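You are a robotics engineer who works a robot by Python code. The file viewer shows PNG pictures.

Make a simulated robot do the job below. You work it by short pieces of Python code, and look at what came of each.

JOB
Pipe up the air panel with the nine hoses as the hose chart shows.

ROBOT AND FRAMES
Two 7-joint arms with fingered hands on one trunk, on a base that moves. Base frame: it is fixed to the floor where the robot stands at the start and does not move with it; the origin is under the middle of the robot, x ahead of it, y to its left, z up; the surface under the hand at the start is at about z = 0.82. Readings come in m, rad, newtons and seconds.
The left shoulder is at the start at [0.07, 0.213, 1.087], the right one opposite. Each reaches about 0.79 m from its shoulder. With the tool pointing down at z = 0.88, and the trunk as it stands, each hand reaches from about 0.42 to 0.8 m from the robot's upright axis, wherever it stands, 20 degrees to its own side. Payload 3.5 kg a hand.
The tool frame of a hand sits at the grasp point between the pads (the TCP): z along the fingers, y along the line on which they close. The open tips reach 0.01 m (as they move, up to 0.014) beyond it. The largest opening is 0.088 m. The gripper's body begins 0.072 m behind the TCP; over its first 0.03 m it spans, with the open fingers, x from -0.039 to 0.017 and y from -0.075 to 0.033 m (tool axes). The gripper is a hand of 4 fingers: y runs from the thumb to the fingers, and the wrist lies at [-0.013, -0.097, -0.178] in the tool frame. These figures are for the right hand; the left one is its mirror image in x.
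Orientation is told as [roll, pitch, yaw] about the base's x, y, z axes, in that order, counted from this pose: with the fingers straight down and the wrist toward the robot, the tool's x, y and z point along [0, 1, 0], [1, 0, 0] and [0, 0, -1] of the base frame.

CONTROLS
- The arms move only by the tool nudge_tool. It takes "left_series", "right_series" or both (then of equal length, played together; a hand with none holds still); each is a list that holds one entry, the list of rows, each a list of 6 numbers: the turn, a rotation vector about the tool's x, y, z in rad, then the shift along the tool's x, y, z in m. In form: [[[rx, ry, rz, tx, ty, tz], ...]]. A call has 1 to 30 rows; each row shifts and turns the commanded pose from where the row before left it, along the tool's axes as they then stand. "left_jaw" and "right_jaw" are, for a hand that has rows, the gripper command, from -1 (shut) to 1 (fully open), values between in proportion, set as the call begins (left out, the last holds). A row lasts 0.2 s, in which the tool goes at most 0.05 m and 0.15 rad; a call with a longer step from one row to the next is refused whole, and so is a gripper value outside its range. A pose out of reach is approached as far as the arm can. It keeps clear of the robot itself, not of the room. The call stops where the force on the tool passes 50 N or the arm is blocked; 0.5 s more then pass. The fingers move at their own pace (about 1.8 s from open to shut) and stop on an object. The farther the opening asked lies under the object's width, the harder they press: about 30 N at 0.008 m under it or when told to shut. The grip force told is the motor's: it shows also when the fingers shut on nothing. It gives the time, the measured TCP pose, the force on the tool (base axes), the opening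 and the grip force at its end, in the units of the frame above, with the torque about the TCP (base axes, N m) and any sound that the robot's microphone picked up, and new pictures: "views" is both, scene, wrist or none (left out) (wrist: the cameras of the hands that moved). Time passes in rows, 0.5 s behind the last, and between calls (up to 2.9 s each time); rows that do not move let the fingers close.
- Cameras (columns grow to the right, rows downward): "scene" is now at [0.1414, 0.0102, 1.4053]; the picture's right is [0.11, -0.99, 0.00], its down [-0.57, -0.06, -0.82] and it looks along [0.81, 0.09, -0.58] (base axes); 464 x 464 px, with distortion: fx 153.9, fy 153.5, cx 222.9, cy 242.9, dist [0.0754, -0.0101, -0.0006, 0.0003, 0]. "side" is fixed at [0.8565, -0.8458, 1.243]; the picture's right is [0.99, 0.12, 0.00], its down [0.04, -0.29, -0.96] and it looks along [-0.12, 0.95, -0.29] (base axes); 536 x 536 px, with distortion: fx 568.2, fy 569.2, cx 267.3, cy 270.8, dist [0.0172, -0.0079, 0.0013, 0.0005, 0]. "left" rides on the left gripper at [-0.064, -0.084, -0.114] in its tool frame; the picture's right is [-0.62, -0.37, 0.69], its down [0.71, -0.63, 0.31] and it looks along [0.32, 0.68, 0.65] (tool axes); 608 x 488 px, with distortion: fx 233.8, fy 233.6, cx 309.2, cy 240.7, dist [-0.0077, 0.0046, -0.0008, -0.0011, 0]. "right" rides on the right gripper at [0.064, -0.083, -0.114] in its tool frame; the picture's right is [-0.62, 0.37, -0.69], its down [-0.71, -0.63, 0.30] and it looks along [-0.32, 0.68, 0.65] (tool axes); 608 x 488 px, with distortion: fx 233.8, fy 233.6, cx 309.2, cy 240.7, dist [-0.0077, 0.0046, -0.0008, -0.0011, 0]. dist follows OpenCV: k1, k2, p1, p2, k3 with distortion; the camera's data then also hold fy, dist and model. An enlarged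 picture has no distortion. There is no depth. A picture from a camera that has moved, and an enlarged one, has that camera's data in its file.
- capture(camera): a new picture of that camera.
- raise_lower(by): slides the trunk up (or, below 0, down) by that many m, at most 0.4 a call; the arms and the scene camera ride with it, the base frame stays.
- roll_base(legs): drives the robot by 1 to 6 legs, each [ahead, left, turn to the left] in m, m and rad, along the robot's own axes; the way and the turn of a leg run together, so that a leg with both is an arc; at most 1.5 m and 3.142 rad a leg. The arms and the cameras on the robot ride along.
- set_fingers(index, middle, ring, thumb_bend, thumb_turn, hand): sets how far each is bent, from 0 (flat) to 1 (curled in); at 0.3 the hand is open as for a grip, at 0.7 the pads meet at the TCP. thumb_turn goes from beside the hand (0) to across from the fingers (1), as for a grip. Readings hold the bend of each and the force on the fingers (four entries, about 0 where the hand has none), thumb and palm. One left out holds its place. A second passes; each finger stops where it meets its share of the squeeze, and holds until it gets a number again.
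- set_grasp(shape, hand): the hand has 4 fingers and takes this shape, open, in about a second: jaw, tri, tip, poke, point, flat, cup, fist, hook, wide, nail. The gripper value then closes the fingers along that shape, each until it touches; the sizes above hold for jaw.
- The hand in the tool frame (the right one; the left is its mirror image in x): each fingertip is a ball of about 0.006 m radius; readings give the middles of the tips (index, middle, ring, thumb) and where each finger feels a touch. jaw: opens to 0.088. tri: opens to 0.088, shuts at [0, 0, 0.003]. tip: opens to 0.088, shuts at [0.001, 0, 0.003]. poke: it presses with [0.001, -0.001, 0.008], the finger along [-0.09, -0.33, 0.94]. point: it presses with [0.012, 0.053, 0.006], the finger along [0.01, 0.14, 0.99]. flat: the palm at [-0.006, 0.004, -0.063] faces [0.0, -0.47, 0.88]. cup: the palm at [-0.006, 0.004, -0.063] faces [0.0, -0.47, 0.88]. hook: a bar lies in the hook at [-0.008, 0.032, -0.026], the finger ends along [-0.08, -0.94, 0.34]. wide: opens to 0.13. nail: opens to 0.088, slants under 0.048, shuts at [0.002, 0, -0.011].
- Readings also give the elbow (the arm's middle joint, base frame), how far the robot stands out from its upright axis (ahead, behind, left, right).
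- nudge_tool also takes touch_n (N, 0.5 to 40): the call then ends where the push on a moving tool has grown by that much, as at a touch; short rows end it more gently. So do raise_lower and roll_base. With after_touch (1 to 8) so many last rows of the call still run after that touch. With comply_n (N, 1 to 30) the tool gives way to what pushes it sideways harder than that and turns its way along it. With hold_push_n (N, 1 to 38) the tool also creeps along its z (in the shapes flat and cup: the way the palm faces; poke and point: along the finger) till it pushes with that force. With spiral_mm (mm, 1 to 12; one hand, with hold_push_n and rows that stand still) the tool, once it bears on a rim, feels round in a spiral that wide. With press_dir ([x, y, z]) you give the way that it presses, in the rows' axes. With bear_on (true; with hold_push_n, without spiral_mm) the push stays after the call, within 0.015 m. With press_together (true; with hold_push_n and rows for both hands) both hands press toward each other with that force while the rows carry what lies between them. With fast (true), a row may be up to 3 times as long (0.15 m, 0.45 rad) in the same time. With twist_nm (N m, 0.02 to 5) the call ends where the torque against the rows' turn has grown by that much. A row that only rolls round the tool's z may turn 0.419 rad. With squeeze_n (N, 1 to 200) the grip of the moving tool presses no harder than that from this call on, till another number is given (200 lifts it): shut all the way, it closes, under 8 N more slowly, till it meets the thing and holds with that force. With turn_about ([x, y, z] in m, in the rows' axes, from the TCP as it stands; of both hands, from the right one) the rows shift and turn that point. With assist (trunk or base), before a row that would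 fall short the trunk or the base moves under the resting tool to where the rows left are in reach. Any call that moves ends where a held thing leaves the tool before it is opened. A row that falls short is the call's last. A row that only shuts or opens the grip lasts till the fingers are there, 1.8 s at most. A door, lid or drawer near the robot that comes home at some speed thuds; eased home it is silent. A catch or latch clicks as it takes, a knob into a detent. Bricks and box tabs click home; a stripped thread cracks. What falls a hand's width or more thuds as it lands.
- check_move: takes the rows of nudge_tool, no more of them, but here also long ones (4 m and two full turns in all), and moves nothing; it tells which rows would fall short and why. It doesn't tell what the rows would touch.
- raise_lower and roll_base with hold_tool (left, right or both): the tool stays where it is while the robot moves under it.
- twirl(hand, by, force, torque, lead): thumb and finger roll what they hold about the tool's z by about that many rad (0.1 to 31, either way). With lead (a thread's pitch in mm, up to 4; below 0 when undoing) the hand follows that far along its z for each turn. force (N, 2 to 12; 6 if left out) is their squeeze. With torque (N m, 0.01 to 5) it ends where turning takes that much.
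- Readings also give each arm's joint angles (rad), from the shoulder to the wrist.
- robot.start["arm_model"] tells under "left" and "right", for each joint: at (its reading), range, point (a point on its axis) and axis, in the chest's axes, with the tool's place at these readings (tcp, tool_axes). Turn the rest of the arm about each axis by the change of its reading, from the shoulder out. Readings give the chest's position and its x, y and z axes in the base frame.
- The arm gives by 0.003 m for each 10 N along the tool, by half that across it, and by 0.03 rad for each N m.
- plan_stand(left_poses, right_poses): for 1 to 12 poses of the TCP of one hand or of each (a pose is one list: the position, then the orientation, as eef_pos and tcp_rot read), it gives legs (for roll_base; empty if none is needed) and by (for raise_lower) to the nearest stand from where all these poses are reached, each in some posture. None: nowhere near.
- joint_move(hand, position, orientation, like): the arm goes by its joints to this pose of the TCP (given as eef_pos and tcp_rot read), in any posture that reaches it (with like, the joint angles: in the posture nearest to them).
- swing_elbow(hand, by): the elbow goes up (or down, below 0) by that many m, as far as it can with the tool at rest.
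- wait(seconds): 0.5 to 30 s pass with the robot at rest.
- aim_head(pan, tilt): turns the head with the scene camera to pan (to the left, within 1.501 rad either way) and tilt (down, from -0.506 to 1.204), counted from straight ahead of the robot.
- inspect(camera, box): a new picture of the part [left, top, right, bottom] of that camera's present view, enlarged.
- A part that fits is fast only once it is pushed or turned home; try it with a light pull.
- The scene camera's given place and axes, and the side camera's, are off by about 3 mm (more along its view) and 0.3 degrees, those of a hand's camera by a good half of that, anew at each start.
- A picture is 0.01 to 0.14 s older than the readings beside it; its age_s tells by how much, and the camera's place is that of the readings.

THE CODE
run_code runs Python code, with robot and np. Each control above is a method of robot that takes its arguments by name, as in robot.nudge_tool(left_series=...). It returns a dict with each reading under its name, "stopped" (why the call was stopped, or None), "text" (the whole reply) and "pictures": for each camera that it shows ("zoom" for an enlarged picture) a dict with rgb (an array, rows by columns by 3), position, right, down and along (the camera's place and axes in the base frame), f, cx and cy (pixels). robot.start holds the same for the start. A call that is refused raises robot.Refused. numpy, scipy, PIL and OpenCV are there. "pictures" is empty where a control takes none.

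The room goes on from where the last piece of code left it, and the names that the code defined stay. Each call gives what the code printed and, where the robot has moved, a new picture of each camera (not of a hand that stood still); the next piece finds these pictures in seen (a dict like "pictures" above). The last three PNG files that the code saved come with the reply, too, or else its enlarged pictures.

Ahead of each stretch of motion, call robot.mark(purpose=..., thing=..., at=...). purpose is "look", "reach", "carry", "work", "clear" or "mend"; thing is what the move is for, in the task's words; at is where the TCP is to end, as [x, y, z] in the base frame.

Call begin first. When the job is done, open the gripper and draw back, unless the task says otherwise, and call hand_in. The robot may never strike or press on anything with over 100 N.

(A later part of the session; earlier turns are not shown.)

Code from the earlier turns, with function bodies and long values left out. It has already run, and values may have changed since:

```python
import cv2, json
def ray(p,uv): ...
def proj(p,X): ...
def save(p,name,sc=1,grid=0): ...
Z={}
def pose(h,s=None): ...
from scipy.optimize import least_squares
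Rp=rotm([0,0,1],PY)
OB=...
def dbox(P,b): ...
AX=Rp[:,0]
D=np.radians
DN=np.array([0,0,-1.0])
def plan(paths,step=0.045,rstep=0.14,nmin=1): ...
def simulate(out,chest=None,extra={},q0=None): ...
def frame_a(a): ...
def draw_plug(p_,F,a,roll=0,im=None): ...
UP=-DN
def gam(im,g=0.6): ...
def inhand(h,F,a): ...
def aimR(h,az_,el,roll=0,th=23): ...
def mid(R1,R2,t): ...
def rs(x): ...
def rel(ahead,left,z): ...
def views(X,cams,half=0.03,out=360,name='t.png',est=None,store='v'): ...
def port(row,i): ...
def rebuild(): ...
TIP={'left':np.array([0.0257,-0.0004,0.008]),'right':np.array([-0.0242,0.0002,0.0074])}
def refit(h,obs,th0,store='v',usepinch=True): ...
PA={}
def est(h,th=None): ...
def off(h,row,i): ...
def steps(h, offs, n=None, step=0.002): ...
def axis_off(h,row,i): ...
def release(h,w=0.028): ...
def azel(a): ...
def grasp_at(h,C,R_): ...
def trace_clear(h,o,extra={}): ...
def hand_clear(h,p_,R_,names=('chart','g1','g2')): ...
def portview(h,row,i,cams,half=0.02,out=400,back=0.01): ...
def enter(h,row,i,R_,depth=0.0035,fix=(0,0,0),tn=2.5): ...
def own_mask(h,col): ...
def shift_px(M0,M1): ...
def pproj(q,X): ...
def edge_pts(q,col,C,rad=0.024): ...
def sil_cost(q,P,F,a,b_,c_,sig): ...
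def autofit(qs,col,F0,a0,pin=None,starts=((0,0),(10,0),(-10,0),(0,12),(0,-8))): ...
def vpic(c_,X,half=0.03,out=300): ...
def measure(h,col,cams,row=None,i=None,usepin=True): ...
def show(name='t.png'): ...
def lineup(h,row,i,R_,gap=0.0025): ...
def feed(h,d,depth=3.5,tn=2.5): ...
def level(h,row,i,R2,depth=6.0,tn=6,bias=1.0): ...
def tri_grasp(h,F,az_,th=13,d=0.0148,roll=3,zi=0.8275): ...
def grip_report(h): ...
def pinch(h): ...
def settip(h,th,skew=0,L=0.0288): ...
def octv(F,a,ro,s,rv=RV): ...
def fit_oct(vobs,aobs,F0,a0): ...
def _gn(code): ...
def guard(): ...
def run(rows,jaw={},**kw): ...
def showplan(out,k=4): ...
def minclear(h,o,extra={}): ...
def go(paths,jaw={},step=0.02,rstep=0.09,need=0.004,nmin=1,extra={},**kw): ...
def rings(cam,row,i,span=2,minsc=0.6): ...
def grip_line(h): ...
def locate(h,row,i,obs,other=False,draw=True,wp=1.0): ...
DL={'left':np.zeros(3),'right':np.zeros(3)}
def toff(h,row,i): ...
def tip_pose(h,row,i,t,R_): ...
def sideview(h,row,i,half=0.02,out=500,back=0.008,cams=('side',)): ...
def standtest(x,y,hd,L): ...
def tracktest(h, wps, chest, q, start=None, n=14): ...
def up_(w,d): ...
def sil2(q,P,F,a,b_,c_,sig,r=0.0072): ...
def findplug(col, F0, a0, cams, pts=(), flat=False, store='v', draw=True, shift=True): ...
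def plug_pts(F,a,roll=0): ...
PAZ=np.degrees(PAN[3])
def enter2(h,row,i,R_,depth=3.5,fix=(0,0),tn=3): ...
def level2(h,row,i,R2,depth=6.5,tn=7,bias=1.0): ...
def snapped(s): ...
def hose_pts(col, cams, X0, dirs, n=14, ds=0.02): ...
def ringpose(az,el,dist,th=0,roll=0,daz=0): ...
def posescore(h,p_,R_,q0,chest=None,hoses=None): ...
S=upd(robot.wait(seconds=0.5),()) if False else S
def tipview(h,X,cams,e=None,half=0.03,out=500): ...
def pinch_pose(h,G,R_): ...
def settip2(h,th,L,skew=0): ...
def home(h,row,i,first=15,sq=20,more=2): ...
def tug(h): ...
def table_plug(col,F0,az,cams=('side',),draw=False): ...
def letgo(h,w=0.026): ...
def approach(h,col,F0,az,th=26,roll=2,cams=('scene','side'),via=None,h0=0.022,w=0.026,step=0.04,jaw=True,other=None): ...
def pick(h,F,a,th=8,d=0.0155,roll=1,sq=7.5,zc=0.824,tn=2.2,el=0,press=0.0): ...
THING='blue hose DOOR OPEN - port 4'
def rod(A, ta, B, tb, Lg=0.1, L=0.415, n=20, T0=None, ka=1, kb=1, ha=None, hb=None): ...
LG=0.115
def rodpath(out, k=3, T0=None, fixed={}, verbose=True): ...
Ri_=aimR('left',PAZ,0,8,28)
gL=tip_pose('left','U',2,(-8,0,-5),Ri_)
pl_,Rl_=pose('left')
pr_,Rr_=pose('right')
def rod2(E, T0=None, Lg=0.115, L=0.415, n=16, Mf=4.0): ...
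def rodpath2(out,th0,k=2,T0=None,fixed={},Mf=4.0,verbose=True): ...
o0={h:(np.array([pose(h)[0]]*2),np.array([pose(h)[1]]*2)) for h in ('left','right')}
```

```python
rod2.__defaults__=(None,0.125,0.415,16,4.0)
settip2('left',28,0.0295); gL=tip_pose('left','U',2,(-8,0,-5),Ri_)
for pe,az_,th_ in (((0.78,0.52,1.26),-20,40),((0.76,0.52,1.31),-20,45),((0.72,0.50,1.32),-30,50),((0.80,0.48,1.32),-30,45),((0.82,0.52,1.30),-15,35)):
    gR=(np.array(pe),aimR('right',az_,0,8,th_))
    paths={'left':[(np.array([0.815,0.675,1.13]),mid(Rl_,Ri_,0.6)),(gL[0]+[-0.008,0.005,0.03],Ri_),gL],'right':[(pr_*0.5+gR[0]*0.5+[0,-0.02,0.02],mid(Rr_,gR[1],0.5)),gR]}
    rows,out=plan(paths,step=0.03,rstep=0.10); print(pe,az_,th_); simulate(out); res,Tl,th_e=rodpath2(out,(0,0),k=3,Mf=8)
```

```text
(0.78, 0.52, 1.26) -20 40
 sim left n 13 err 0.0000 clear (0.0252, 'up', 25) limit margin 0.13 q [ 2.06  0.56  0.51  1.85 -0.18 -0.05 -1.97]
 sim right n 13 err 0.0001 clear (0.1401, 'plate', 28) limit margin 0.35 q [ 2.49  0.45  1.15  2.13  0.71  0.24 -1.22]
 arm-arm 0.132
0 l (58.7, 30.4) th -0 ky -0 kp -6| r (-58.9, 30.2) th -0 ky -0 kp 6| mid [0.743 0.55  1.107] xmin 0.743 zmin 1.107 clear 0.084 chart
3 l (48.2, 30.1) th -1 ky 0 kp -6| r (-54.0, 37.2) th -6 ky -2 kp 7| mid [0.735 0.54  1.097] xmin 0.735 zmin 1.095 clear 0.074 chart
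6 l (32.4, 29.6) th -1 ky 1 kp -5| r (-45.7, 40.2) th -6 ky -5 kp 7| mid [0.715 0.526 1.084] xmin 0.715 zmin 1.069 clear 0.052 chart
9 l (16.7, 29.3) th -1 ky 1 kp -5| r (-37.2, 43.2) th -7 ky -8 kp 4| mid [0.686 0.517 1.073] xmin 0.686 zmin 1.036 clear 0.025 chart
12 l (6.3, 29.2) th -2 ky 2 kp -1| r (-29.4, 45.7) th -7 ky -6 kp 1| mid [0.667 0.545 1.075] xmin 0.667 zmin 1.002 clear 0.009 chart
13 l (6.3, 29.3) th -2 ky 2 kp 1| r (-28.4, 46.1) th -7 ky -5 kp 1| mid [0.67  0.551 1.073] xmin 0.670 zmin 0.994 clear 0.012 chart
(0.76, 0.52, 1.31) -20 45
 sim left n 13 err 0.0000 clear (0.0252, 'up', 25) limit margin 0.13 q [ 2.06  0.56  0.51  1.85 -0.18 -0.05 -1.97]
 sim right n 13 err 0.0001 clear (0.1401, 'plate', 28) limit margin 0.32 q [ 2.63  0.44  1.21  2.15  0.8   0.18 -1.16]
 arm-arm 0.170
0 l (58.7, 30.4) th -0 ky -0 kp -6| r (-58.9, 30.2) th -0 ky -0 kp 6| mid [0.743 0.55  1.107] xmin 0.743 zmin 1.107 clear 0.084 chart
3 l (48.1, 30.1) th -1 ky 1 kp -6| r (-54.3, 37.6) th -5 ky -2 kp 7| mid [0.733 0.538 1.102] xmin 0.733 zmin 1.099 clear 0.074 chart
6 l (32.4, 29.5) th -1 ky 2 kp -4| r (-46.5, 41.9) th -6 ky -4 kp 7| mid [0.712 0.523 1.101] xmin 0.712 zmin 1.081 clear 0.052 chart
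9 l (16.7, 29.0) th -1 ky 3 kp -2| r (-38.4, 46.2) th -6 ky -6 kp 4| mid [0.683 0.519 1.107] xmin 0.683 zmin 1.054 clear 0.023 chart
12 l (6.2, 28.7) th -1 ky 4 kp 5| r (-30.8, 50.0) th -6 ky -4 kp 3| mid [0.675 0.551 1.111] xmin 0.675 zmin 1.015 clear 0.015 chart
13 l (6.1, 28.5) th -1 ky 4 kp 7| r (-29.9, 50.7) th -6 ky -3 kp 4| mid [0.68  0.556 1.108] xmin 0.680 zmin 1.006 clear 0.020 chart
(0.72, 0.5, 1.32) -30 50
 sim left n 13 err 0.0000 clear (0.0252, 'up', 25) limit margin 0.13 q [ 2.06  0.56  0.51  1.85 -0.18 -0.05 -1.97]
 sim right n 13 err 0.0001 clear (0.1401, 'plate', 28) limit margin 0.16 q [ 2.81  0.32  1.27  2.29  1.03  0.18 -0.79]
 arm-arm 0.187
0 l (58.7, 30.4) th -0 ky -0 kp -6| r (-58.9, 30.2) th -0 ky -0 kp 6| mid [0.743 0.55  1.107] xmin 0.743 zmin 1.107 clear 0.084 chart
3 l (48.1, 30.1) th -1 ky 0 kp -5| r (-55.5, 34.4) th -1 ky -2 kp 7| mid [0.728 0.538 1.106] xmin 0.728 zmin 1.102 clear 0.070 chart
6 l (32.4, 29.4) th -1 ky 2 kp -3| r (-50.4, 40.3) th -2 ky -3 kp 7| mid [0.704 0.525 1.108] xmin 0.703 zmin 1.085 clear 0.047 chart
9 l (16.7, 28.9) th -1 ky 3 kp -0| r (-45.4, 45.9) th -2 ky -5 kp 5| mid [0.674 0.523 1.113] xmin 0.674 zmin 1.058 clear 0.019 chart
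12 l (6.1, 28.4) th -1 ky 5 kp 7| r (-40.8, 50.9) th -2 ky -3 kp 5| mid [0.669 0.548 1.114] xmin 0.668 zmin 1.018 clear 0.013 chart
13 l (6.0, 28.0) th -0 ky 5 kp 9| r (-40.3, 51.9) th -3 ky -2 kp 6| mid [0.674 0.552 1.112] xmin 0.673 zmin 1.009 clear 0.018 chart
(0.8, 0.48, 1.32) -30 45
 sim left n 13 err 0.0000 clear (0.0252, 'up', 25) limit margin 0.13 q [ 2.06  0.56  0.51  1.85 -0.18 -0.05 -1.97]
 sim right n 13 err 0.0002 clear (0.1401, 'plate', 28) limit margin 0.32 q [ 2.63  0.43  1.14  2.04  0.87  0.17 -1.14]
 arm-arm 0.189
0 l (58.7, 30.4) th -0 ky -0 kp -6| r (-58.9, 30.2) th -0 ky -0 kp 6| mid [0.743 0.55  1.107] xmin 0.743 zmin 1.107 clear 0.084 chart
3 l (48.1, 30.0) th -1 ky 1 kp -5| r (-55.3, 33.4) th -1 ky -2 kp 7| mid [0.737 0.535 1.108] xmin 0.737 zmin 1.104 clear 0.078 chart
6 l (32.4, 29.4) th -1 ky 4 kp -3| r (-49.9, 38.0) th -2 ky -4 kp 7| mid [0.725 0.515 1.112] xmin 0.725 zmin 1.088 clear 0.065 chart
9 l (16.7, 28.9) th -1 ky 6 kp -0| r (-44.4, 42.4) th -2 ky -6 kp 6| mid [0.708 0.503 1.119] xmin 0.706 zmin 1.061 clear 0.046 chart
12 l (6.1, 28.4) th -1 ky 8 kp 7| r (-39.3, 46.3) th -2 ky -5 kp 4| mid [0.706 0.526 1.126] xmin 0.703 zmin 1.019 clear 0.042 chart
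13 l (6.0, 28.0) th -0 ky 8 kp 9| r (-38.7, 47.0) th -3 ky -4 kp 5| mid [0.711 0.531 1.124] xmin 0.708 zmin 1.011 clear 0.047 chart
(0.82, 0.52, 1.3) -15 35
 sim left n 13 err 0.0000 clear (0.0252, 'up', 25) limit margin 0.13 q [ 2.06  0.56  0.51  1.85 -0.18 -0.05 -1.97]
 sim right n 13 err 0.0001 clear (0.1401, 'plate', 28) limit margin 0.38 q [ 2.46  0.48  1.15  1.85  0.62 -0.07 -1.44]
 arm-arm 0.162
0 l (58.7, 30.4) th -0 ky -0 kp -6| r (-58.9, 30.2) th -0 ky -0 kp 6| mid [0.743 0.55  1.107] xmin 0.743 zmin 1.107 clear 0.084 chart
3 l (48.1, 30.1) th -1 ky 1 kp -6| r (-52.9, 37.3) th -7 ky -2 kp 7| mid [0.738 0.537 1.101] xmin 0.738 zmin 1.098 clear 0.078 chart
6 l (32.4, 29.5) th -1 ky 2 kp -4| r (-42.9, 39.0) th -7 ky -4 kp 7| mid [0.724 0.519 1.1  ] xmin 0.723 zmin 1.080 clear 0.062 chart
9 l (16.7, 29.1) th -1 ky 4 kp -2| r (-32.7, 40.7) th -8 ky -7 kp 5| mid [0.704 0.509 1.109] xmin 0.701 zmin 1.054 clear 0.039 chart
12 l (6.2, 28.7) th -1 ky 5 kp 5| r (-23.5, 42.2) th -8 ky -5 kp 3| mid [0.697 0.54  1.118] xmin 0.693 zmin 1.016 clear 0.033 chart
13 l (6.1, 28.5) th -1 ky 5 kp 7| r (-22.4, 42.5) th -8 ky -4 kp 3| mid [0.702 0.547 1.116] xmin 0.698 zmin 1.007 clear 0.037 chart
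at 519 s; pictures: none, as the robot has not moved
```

```python
settip2('left',0,0.0295); Ri_=aimR('left',PAZ-2,0,8,18); gL=tip_pose('left','U',2,(-8,0,-1),Ri_)
gR=(np.array([0.785,0.515,1.30]),aimR('right',-22,0,8,40))
paths={'left':[(np.array([0.812,0.668,1.125]),mid(Rl_,Ri_,0.62)),(gL[0]+[-0.008,0.004,0.03],Ri_),gL],'right':[(pr_*0.5+gR[0]*0.5+[0,-0.02,0.02],mid(Rr_,gR[1],0.5)),gR]}
rows,out=plan(paths,step=0.026,rstep=0.10); simulate(out); trace_clear('left',out['left']); res,Tl,th_e=rodpath2(out,(0,0),k=3,Mf=8)
robot.mark(purpose='carry',thing=THING,at=gL[0].tolist())
s=go(paths,step=0.026,rstep=0.10); grip_report('left'); grip_report('right')
sideview('left','U',2,cams=('side','left','right'),back=0.018,half=0.03)
```

```text
sim left n 14 err 0.0000 clear (0.0165, 'up', 25) limit margin 0.13 q [ 2.03  0.52  0.53  1.69 -0.14 -0.31 -1.85]
 sim right n 14 err 0.0002 clear (0.1401, 'plate', 28) limit margin 0.36 q [ 2.56  0.45  1.18  2.05  0.76  0.12 -1.21]
 arm-arm 0.166
left 140pl28 136pl28 130pl28 120pl28 109pl29 98pl29 89pl29 81pl29 74pl25 66pl25 61up25 47up25 31up25 20up25 16up25
0 l (58.7, 30.4) th -0 ky -0 kp -6| r (-58.9, 30.2) th -0 ky -0 kp 6| mid [0.743 0.55  1.107] xmin 0.743 zmin 1.107 clear 0.084 chart
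3 l (48.1, 28.5) th -1 ky 1 kp -6| r (-54.8, 37.2) th -6 ky -2 kp 7| mid [0.733 0.537 1.101] xmin 0.733 zmin 1.099 clear 0.073 chart
6 l (32.6, 25.3) th -1 ky 2 kp -5| r (-47.7, 40.0) th -7 ky -5 kp 7| mid [0.713 0.52  1.1  ] xmin 0.713 zmin 1.084 clear 0.052 chart
9 l (17.5, 22.2) th -1 ky 3 kp -4| r (-40.5, 42.7) th -7 ky -7 kp 5| mid [0.691 0.515 1.105] xmin 0.691 zmin 1.063 clear 0.028 chart
12 l (2.6, 19.3) th -2 ky 3 kp -0| r (-33.0, 45.3) th -7 ky -6 kp 1| mid [0.672 0.541 1.116] xmin 0.671 zmin 1.032 clear 0.013 chart
14 l (2.6, 19.3) th -1 ky 3 kp 4| r (-30.5, 46.3) th -7 ky -4 kp 3| mid [0.682 0.557 1.11 ] xmin 0.682 zmin 1.008 clear 0.020 chart
t 521.8 stopped None base [0.2931, 0.5255, 0.001] chest z 1.2795
  left [0.8275, 0.6106, 1.0266] [ 18.2  -8.  -90.3] F [0.3, 0.5, 0.1] w 0.006 g 7.6 ff [7.7, 0.1, 0.1, 0.1, 7.8, 0.1] q [2.051, 0.51, 0.51, 1.709, -0.161, -0.298, -1.843] clr (0.0901, 'plate', 16)
  right [0.7849, 0.5166, 1.3008] [-39.8  -8.1  68.2] F [0.2, 0.6, -0.7] w 0.0102 g 7.3 ff [7.2, 0.1, 0.1, 0.0, 7.2, 0.0] q [2.58, 0.457, 1.176, 2.065, 0.756, 0.115, -1.201] clr (0.3073, 'chart', 16)
  > left_touch: [[-0.0014, 0.0042, 0.0048], -, -, [-0.0014, -0.0081, 0.0031]]
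  > right_touch: [[0.0012, 0.0064, 0.0031], -, -, [0.001, -0.007, 0.0028]]
  > left joints allow a turn about the tool's z of: [1.92, -2.967]
  > right joints allow a turn about the tool's z of: [1.571, -1.92]
  > stops so far: 1, the hardest at 52 N
  off plan mm [1.1 1.4 1.2] deg 0.2
  off plan mm [-0.1  1.6  0.8] deg 0.3
 tips [[-0.8, 8.0, 4.0], [7.6, -1.7, -48.6], [-0.8, -13.3, 3.1]] touch [[-1.4, 4.2, 4.8], None, [-1.4, -8.1, 3.1]]
 tips [[1.0, 10.0, 3.0], [-6.1, -2.5, -49.5], [1.9, -11.5, 2.6]] touch [[1.2, 6.4, 3.1], None, [1.0, -7.0, 2.8]]
at 523 s; pictures: scene, right, left, side, t.png
```

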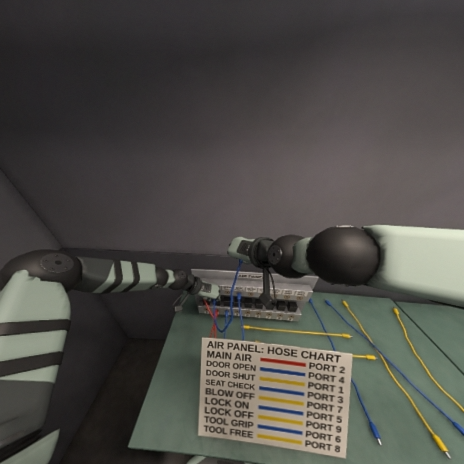

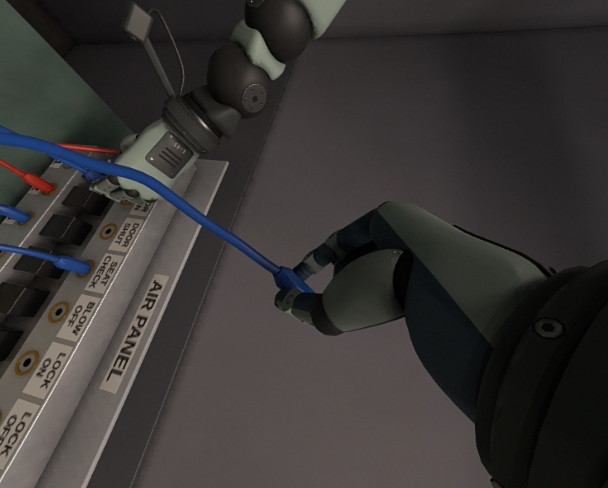

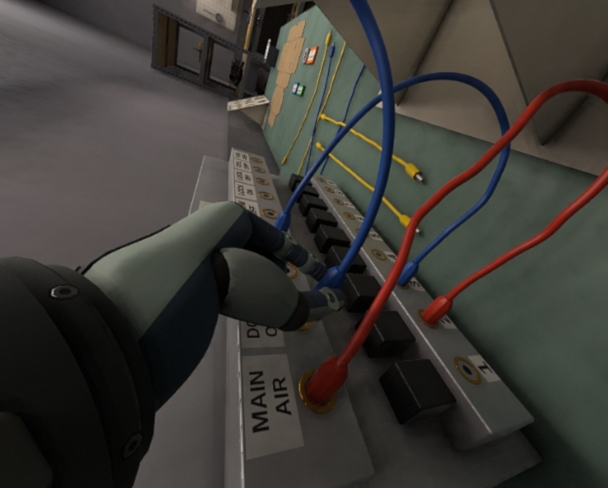

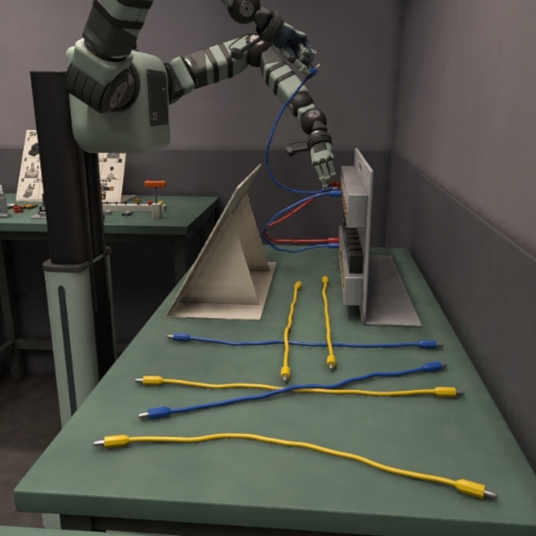

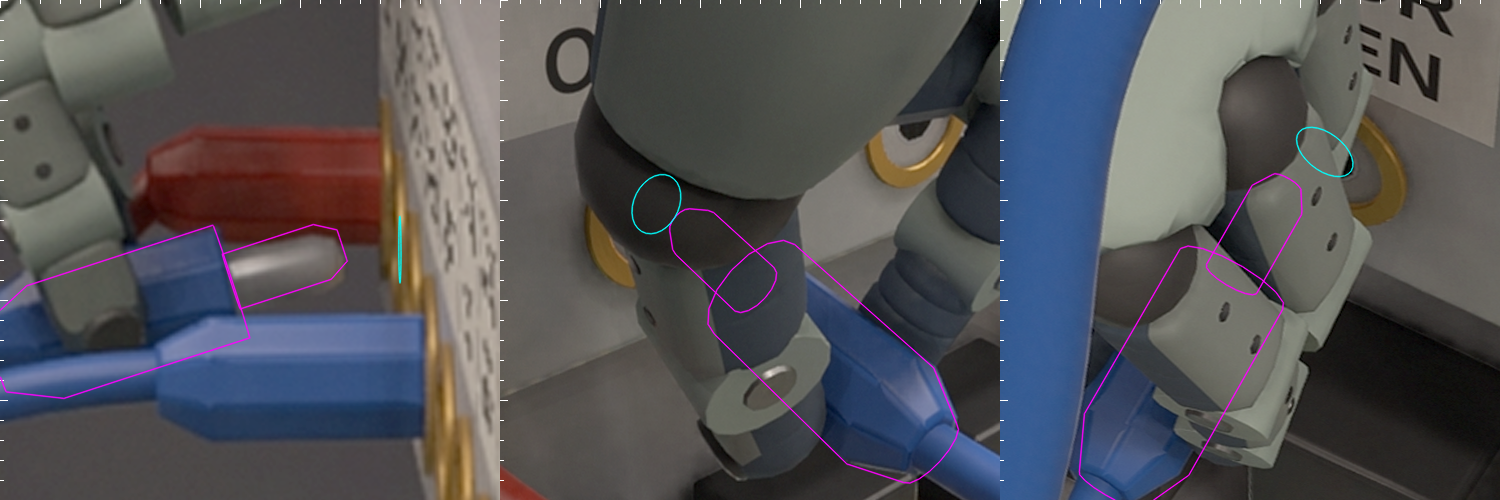

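```python
def raw(cams,name='t.png'):
    L=[]
    for c in cams:
        im=gam(Z['v_'+c]['rgb'],0.7).copy(); n=im.shape[0]
        for k in range(0,n,20): im[:4+4*(k%100==0),k]=255; im[k,:4+4*(k%100==0)]=255
        L.append(im)
    save(np.hstack(L),name)
raw(('side','left','right'),'a.png')
locate('left','U',2,[('side',(342,259),0.014),('side',(232,284),0),('left',(436,441),-0.0298)],other=True)
```

```text
rings left L1(-0.2,0.8|0.80) L4(0.0,0.0|0.63)
 rings right U3(0.0,-0.6|0.80) U4(-0.2,0.2|0.64) L3(-0.2,1.2|0.65)
left F_tool [14.6 -3.5  4.7] tip_tool [28.5 -4.6  5.8] theta 4.5  skew -4.4
  chi 1.2 hand offset [-0.4  0.3  0.4] grip centre behind front 15.7
tip to port (in, left, up) mm [-6.6  4.  -1.7] plug yaw 4.4 pitch 12.8
at 528 s; pictures: a.png, t.png
```

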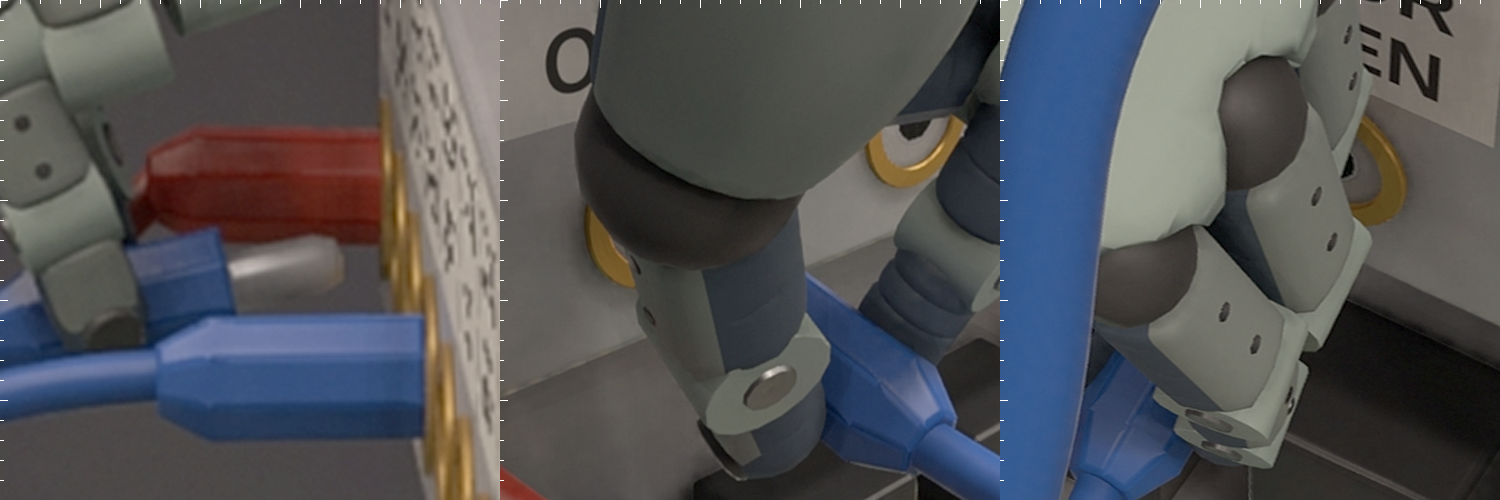

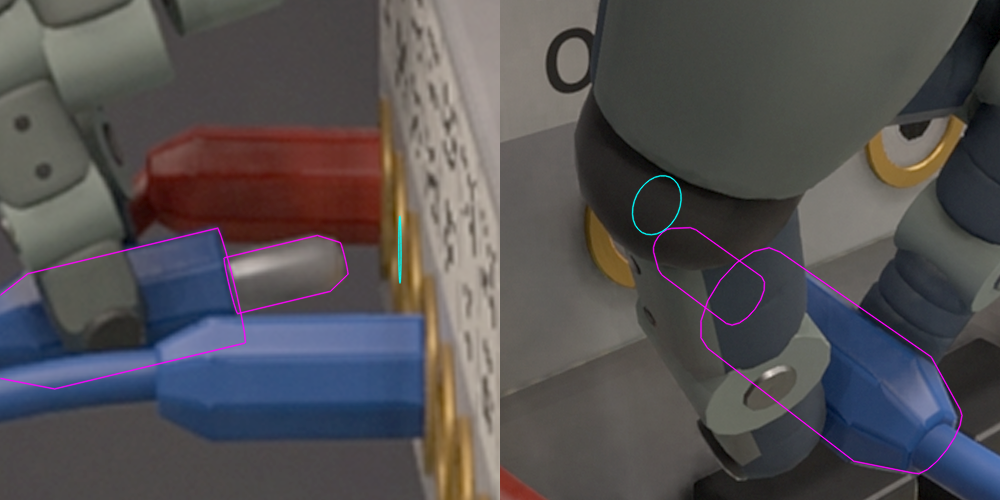

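```python
F0,a0=est('left')
for c in ('left','right'):
    views(F0-a0*0.02,[c],half=0.016,out=600,name=None,store='w')
L=[]
for c in ('left','right'):
    q=Z['w_'+c]; im=gam(q['rgb'],0.6).copy()
    for k in range(0,600,20): im[:4+4*(k%100==0),k]=255; im[k,:4+4*(k%100==0)]=255
    L.append(im)
save(np.hstack(L),'a.png')
```

```text
at 532 s; pictures: a.png
```

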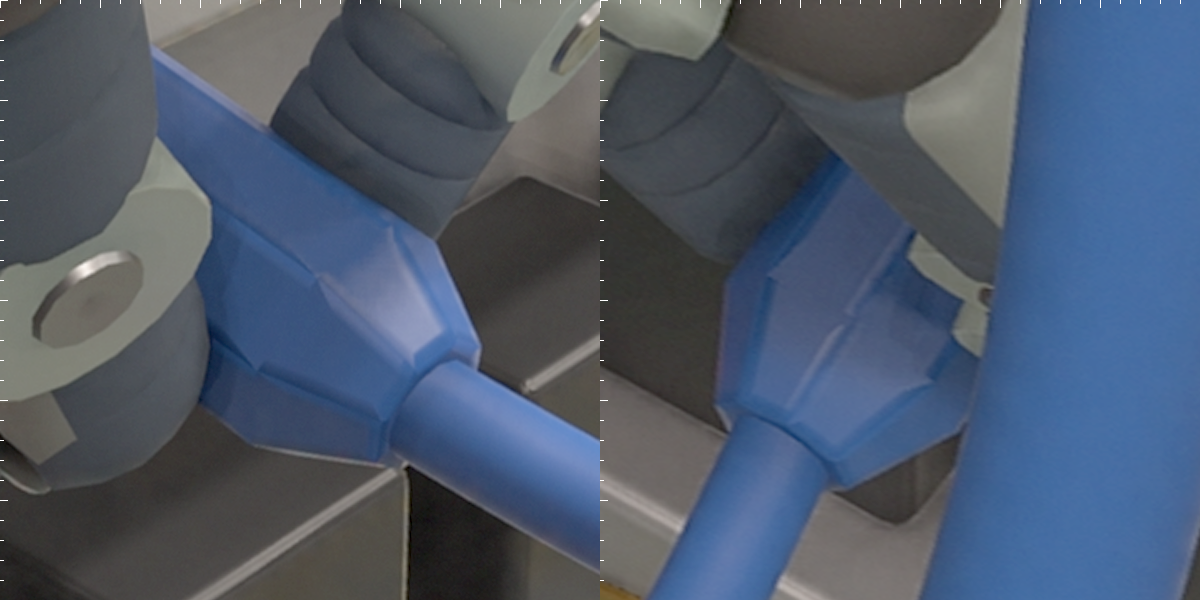

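```python
def locate(h,row,i,obs,other=False,draw=True,wp=1.0):
    # obs: (cam, uv, s) a point s along the axis from the front; s None: any point on the axis; s 'dir': uv is two points on a long edge; cam 'w_left' names another stored view
    def cv(c): return (c[2:],Z[c]) if c[1]=='_' else (c,Z['v_'+c])
    o='left' if h=='right' else 'right'; cams=[h]+([o] if other or any(cv(c)[0]==o for c,_,_ in obs) else []); RG={c:rings(c,row,i) for c in cams}
    F0,a0=est(h); a0,b0,c0=frame_a(a0); p_,R_=pose(h); ct,sk=grip_line(h); P=port(row,i)
    def un(x): a=a0+x[3]*b0+x[4]*c0; return F0+x[:3]/1000,a/np.linalg.norm(a),{h:x[5:8]/1000,o:x[8:11]/1000}
    def res(x):
        F,a,dl=un(x); r_=[]
        for c,L in RG.items():
            for n,X0,o_,v,_,_ in L:
                d=X0-o_-dl[c]; r_+=list((d-(d@v)*v)*1000/(0.3+6*np.linalg.norm(X0-P)))
        for c,uv,s in obs:
            c,q=cv(c)
            if isinstance(s,str):
                v1=ray(q,uv[0])[1]; v2=ray(q,uv[1])[1]; n=np.cross(v1,v2); ln=np.linalg.norm(n)*np.linalg.norm(F-q['position'])*1000; r_.append(a@n/np.linalg.norm(n)/(0.005+0.15/ln)); continue
            o_,v=ray(q,uv); o_=o_+dl.get(c,0)
            if s is None: n=np.cross(v,a); r_.append((F-o_)@n/np.linalg.norm(n)*1000/0.5)
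            else: d=F+a*s-o_; r_+=list((d-(d@v)*v)*1000/(0.4 if s>=0 else 0.6))
        d=p_+R_@ct+dl[h]-F; d=R_.T@(d-(d@a)*a)*1000; r_+=[d[0]/1.2*wp,d[1]/0.7*wp,d[2]/1.2*wp]
        if sk is not None: r_.append(np.degrees(np.arcsin((R_.T@a)[1])-sk)/3*wp)
        return np.r_[r_,x[5:]/1.5,x[:3]/20,x[3:5]]
    r_=least_squares(res,np.zeros(11)); F,a,dl=un(r_.x); C_=np.linalg.inv(r_.jac.T@r_.jac); J=np.zeros((3,11)); J[:,:3]=np.eye(3); J[:,3]=b0*14; J[:,4]=c0*14; sd=np.sqrt(np.diag(Rp.T@J@C_@J.T@Rp))
    Ft,at=inhand(h,F-dl[h],a); TIP[h]=Ft+at*0.014; PA[h]=at; DL[h]=dl[h]
    print('  chi %.1f hand offset'%np.sqrt(2*r_.cost),(dl[h]*1000).round(1),'grip centre behind front %.1f'%((Ft-ct)@at*1000),'tip sd',sd.round(1))
    if draw:
        ims=[]
        for c in dict.fromkeys(['side',h]+[c for c,_,_ in obs]):
            c,q=cv(c); sh=dl.get(c,0); im=draw_plug(q,F-sh,a,im=gam(q['rgb'],0.7))
            C=np.array([P-sh+0.004*(np.cos(t)*Rp[:,1]+np.sin(t)*UP) for t in np.linspace(0,2*np.pi,30)]); cv2.polylines(im,[(proj(q,C)*16).astype(np.int32)],True,(0,255,255),1,cv2.LINE_AA,4); ims.append(cv2.resize(im,(450,450),interpolation=cv2.INTER_AREA))
        save(np.hstack(ims),'t.png')
    return toff(h,row,i)
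locate('left','U',2,[('side',(342,259),0.014),('side',(232,284),0),('w_left',(432,404),-0.0298),('w_left',((153,47),(432,238)),'dir'),('w_left',((212,200),(318,277)),'dir'),('w_right',(182,437),-0.0298),('w_right',((168,277),(248,168)),'dir'),('w_right',((248,315),(305,235)),'dir')])
```

```text
left F_tool [14.5 -2.4  5. ] tip_tool [28.4 -2.4  6.5] theta 6.2  skew -0.1
  chi 1.7 hand offset [-0.4  0.4  0.8] grip centre behind front 15.6 tip sd [0.3 0.9 0.3]
tip to port (in, left, up) mm [-6.6  1.8 -1.6] plug yaw -0.3 pitch 11.9
at 532 s; pictures: t.png
```

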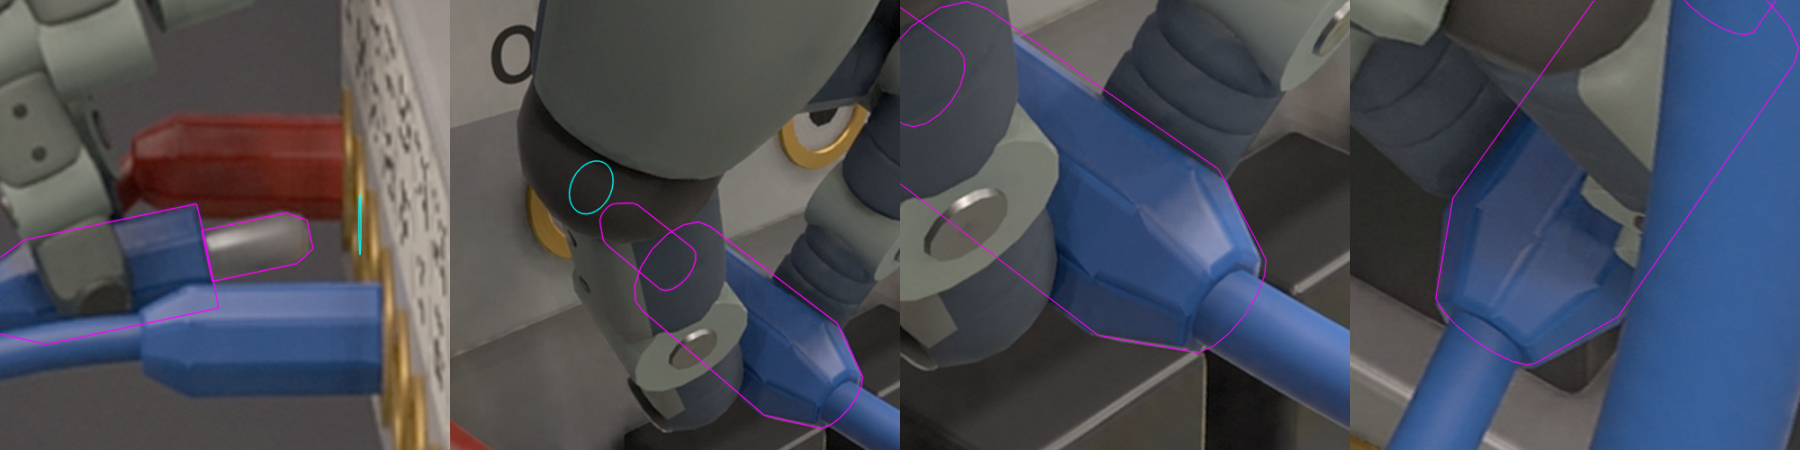

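```python
enter2('left','U',2,Ri_)
sideview('left','U',2,cams=('side',),back=0.012,half=0.025)
```

```text
t 535.6 stopped None base [0.2931, 0.5255, 0.001] chest z 1.2795
  left [0.8315, 0.6099, 1.0296] [ 18.   -8.  -90.3] F [0.3, 0.4, 0.3] w 0.0061 g 7.5 ff [8.3, 0.1, 0.0, 0.0, 8.3, 0.1] q [2.049, 0.501, 0.515, 1.689, -0.159, -0.311, -1.833] clr (0.0871, 'plate', 16)
  > left_touch: [[-0.0009, 0.0053, 0.0038], -, -, [-0.001, -0.0091, 0.0032]]
  > right_touch: [[0.0009, 0.0058, 0.0032], -, -, [0.0006, -0.0071, 0.0029]]
  > left joints allow a turn about the tool's z of: [1.92, -2.967]
  > stops so far: 1, the hardest at 52 N
  off plan mm [-0.2  1.   1.5] deg 0.1
tip to port (in, left, up) mm [-2.6  1.   1.3] plug yaw -0.3 pitch 11.7
t 537.7 stopped None base [0.293, 0.5255, 0.001] chest z 1.2795
  left [0.8372, 0.6076, 1.0287] [ 18.   -8.  -90.2] F [-2.3, 1.1, -0.5] w 0.0061 g 7.2 ff [8.1, 0.0, 0.1, 0.0, 8.6, 0.1] q [2.033, 0.487, 0.522, 1.656, -0.162, -0.325, -1.824] clr (0.0816, 'plate', 16)
  > left_touch: [[-0.0016, 0.005, 0.0034], -, -, [-0.001, -0.0089, 0.0029]]
  > right_touch: [[0.0011, 0.006, 0.0027], -, -, [0.0008, -0.0062, 0.0027]]
  > left joints allow a turn about the tool's z of: [1.92, -2.967]
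  > stops so far: 1, the hardest at 52 N
tip to port (in, left, up) mm [ 3.  -1.5  0.4] plug yaw -0.2 pitch 11.7
 tips [[-0.8, 8.0, 4.0], [7.6, -1.7, -48.6], [-0.8, -13.3, 3.1]] touch [[-1.6, 5.0, 3.4], None, [-1.0, -8.9, 2.9]]
at 538 s; pictures: scene, left, side, t.png
```

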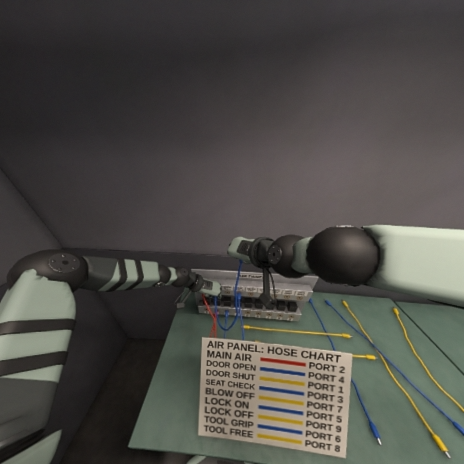

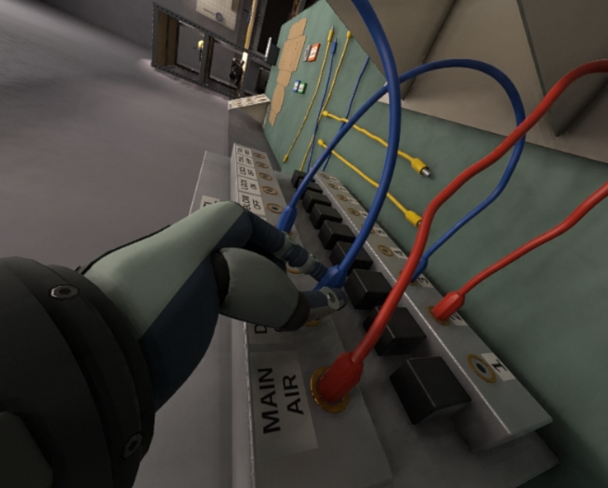

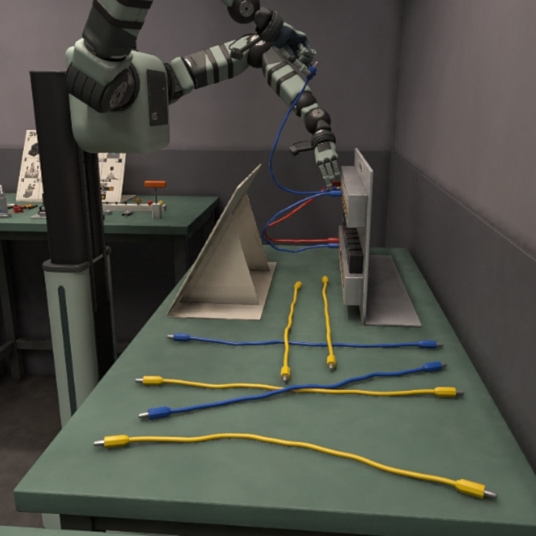

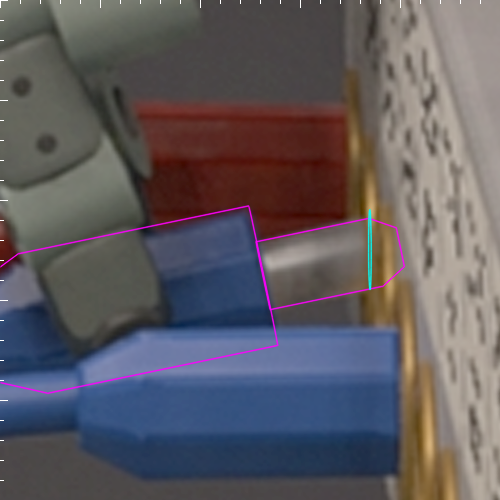

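```python
s=level2('left','U',2,aimR('left',PAZ,0,8,28)); toff('left','U',2)
f_=Rp.T@np.array(S['left_contact_force']); print(f_)
if not s['stopped']:
    ok=home('left','U',2)
sideview('left','U',2,cams=('side',),back=0.012,half=0.025)
```

```text
t 542.4 stopped None base [0.293, 0.5255, 0.001] chest z 1.2808
  left [0.8387, 0.6094, 1.0335] [ 27.3  -8.1 -87.9] F [-4.2, -0.5, -1.8] w 0.0066 g 7.5 ff [8.7, 0.1, 0.1, 0.1, 8.1, 0.0] q [2.058, 0.541, 0.524, 1.796, -0.168, -0.082, -1.941] clr (0.1073, 'plate', 16)
  > left_touch: [[-0.0016, 0.0045, 0.0041], -, -, [-0.0025, -0.0092, 0.0034]]
  > right_touch: [[-0.0003, 0.008, 0.0027], -, -, [0.0007, -0.0073, 0.0032]]
  > left joints allow a turn about the tool's z of: [1.92, -1.396]
  > stops so far: 1, the hardest at 52 N
tip to port (in, left, up) mm [ 5.7  0.4 -0.7] plug yaw 0.0 pitch 0.0
[-4.2133 -0.3713 -1.8   ]
tip to port (in, left, up) mm [ 5.7  0.4 -0.7] plug yaw 0.0 pitch 0.0
t 545.1 stopped None base [0.2929, 0.5255, 0.001] chest z 1.2796
  left [0.8464, 0.6082, 1.0342] [ 27.   -7.8 -88.3] F [-17.2, -0.6, -0.3] w 0.005 g 20.1 ff [21.0, 0.0, 0.1, 0.0, 21.7, 0.0] q [2.039, 0.518, 0.532, 1.733, -0.169, -0.131, -1.922] clr (0.0987, 'plate', 16)
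  > left_touch: [[-0.0025, 0.0037, 0.0027], -, -, [-0.0027, -0.0083, 0.003]]
  > right_touch: [[0.0, 0.0072, 0.0031], -, -, [0.0, -0.0068, 0.0029]]
  > left joints allow a turn about the tool's z of: [1.92, -1.571]
  > stops so far: 1, the hardest at 52 N
t 546.2 stopped None base [0.293, 0.5255, 0.001] chest z 1.2796
  left [0.8491, 0.6085, 1.0338] [ 27.1  -7.9 -88.4] F [-18.8, 0.1, 0.5] w 0.005 g 20.2 ff [21.2, 0.0, 4.8, 0.0, 22.6, 0.0] q [2.032, 0.513, 0.534, 1.714, -0.173, -0.14, -1.92] clr (0.0949, 'plate', 16)
  > left_touch: [[-0.0013, 0.0038, 0.003], -, [0.0289, 0.0143, -0.0278], [-0.0031, -0.0104, 0.0036]]
  > right_touch: [[0.0007, 0.0064, 0.0025], -, -, [0.0006, -0.007, 0.0023]]
  > left joints allow a turn about the tool's z of: [1.92, -1.571]
  > heard: snap
  > stops so far: 1, the hardest at 52 N
 tips [[-0.9, 6.7, 3.0], [7.6, -1.7, -48.6], [-3.7, -12.9, 2.9]] touch [[-1.3, 3.8, 3.0], None, [-3.1, -10.4, 3.6]]
SNAP
at 547 s; pictures: scene, left, side, t.png
```

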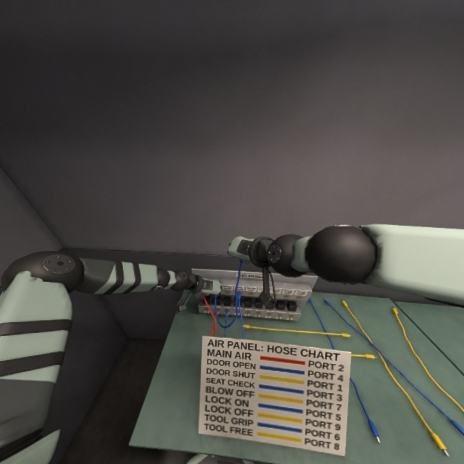

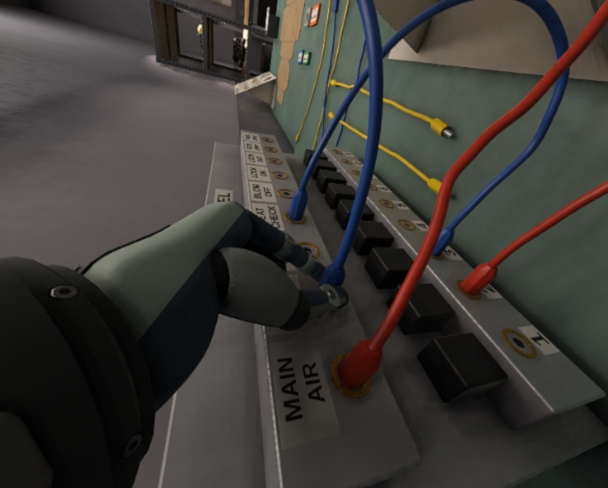

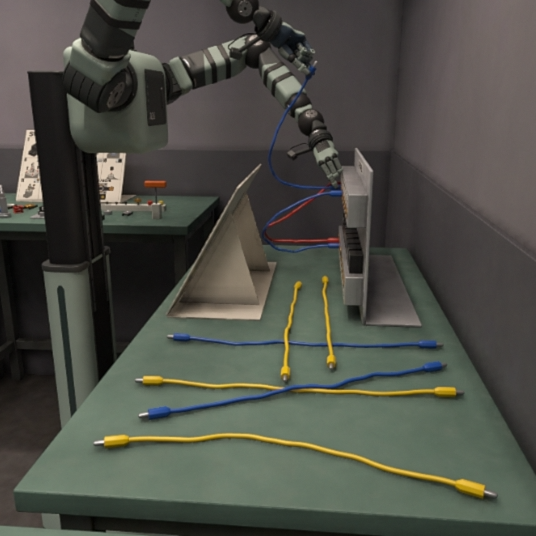

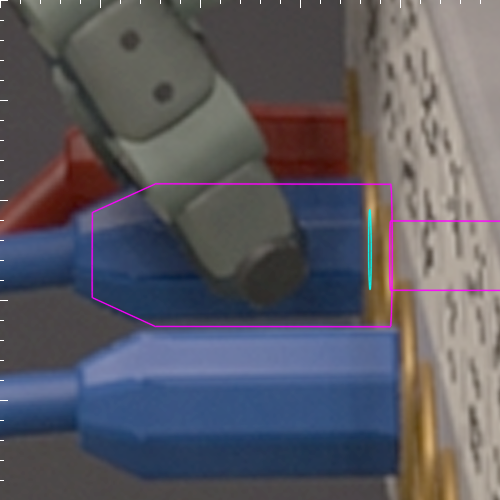

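```python
tug('left')
robot.mark(purpose='clear',thing=THING,at=[0.79,0.76,1.19])
release('left',0.028)
pl_,Rl_=pose('left'); pr_,Rr_=pose('right')
settip2('right',5,0.0295); Ri_=aimR('right',PAZ,0,14,22); gR=tip_pose('right','L',4,(-8,0,-1),Ri_)
wl=(rel(0.50,0.25,1.19),aimR('left',40,0,5,25))
paths={'left':[(pl_+[-0.012,0.002,0.03],Rl_),(pl_+[-0.025,0.05,0.11],mid(Rl_,wl[1],0.3)),wl],
 'right':[(np.array([0.80,0.45,1.17]),aimR('right',-28,0,10,35)),(np.array([0.805,0.43,1.02]),aimR('right',-22,0,12,25)),(np.array([0.815,0.455,0.92]),aimR('right',-8,0,14,22)),gR]}
rows,out=plan(paths,step=0.03,rstep=0.10); simulate(out); trace_clear('right',out['right']); trace_clear('left',out['left'])
res,Tl,th_e=rodpath2({'right':out['right']},(0,-5),k=2,Mf=7,fixed={'left':('U',2)})
```

```text
t 551.3 stopped None base [0.2933, 0.5255, 0.001] chest z 1.279
  left [0.8469, 0.6096, 1.0332] [ 27.8  -8.  -87.8] F [5.8, 0.3, -1.7] w 0.004 g 15.3 ff [15.0, 0.0, 0.0, 0.0, 14.8, 0.0] q [2.058, 0.532, 0.52, 1.782, -0.176, -0.082, -1.936] clr (0.1008, 'plate', 16)
  > left_touch: [[-0.0012, 0.0056, 0.0043], -, -, [0.0006, -0.0086, 0.0032]]
  > right_touch: [[0.0011, 0.0067, 0.0025], -, -, [0.0007, -0.0067, 0.0027]]
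  > left joints allow a turn about the tool's z of: [1.92, -1.396]
  > stops so far: 1, the hardest at 52 N
pull N 5.8
t 555.0 stopped None base [0.2931, 0.5255, 0.001] chest z 1.2794
  left [0.8484, 0.6104, 1.0389] [ 27.8  -8.  -88.4] F [-0.4, 0.2, -0.9] w 0.029 g 0.1 ff [0.1, 0.0, 0.1, 0.0, 0.0, 0.1] q [2.065, 0.531, 0.52, 1.768, -0.175, -0.106, -1.93] clr (0.1018, 'plate', 16)
  > left_mean force: [0.1, -0.28, -0.26]
  > right_mean force: [-0.17, 0.0, -0.21]
  > right_touch: [[0.0008, 0.0061, 0.0029], -, -, [0.0012, -0.0067, 0.0025]]
  > left joints allow a turn about the tool's z of: [1.92, -1.396]
  > stops so far: 1, the hardest at 52 N
 sim left n 20 err 0.0002 clear (0.0038, 'up', 25) limit margin 0.09 q [ 2.88  0.83  0.28  2.16  0.38 -0.02 -1.43]
 sim right n 20 err 0.0002 clear (-0.015, 'chart', 19) limit margin 0.29 q [ 1.45  0.41  0.83  1.37 -0.18 -0.19 -2.13]
 arm-arm 0.094
right 235pl28 228pl28 214pl28 193pl28 172ch19 149ch19 125ch19 102ch19 80ch19 56ch19 32ch19 8ch19 -15ch19 -7ch19 12ch19 15ch14 4ch14 3ch13 5ch12 8ch11 9ch11
left 4up25 9up25 19up25 34up25 47up29 54pl25 62pl25 70pl25 79pl25 86pl29 91pl29 95pl29 100pl29 104pl29 109pl29 112pl29 116pl29 118pl29 121pl29 122pl29 124pl29
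0 r (-29.7, 44.4) th -5 ky -4 kp 2| mid [0.682 0.566 1.122] xmin 0.682 zmin 1.031 clear 0.028 chart
2 r (-30.9, 43.6) th -5 ky -5 kp 1| mid [0.678 0.554 1.104] xmin 0.678 zmin 1.028 clear 0.020 chart
4 r (-33.3, 41.8) th -5 ky -7 kp 0| mid [0.675 0.534 1.067] xmin 0.675 zmin 1.017 clear 0.017 chart
6 r (-35.5, 40.1) th -5 ky -9 kp 1| mid [0.678 0.524 1.024] xmin 0.678 zmin 0.999 clear 0.030 up
8 r (-34.7, 37.5) th -5 ky -9 kp 3| mid [0.683 0.527 0.983] xmin 0.683 zmin 0.976 clear 0.030 up
10 r (-32.2, 34.2) th -6 ky -8 kp 5| mid [0.688 0.541 0.949] xmin 0.688 zmin 0.949 clear 0.030 up
12 r (-29.7, 31.1) th -6 ky -5 kp 5| mid [0.69  0.558 0.927] xmin 0.690 zmin 0.924 clear 0.029 g2
14 r (-23.9, 29.4) th -6 ky -2 kp 5| mid [0.691 0.574 0.914] xmin 0.691 zmin 0.898 clear 0.023 g2
16 r (-16.9, 28.0) th -7 ky 1 kp 4| mid [0.69  0.586 0.907] xmin 0.690 zmin 0.872 clear 0.020 g2
18 r (-9.6, 27.9) th -7 ky 3 kp 2| mid [0.687 0.597 0.907] xmin 0.687 zmin 0.852 clear 0.021 g2
20 r (-5.9, 28.0) th -7 ky 2 kp 2| mid [0.684 0.603 0.909] xmin 0.684 zmin 0.845 clear 0.025 table
at 555 s; pictures: scene, right, left, side
```

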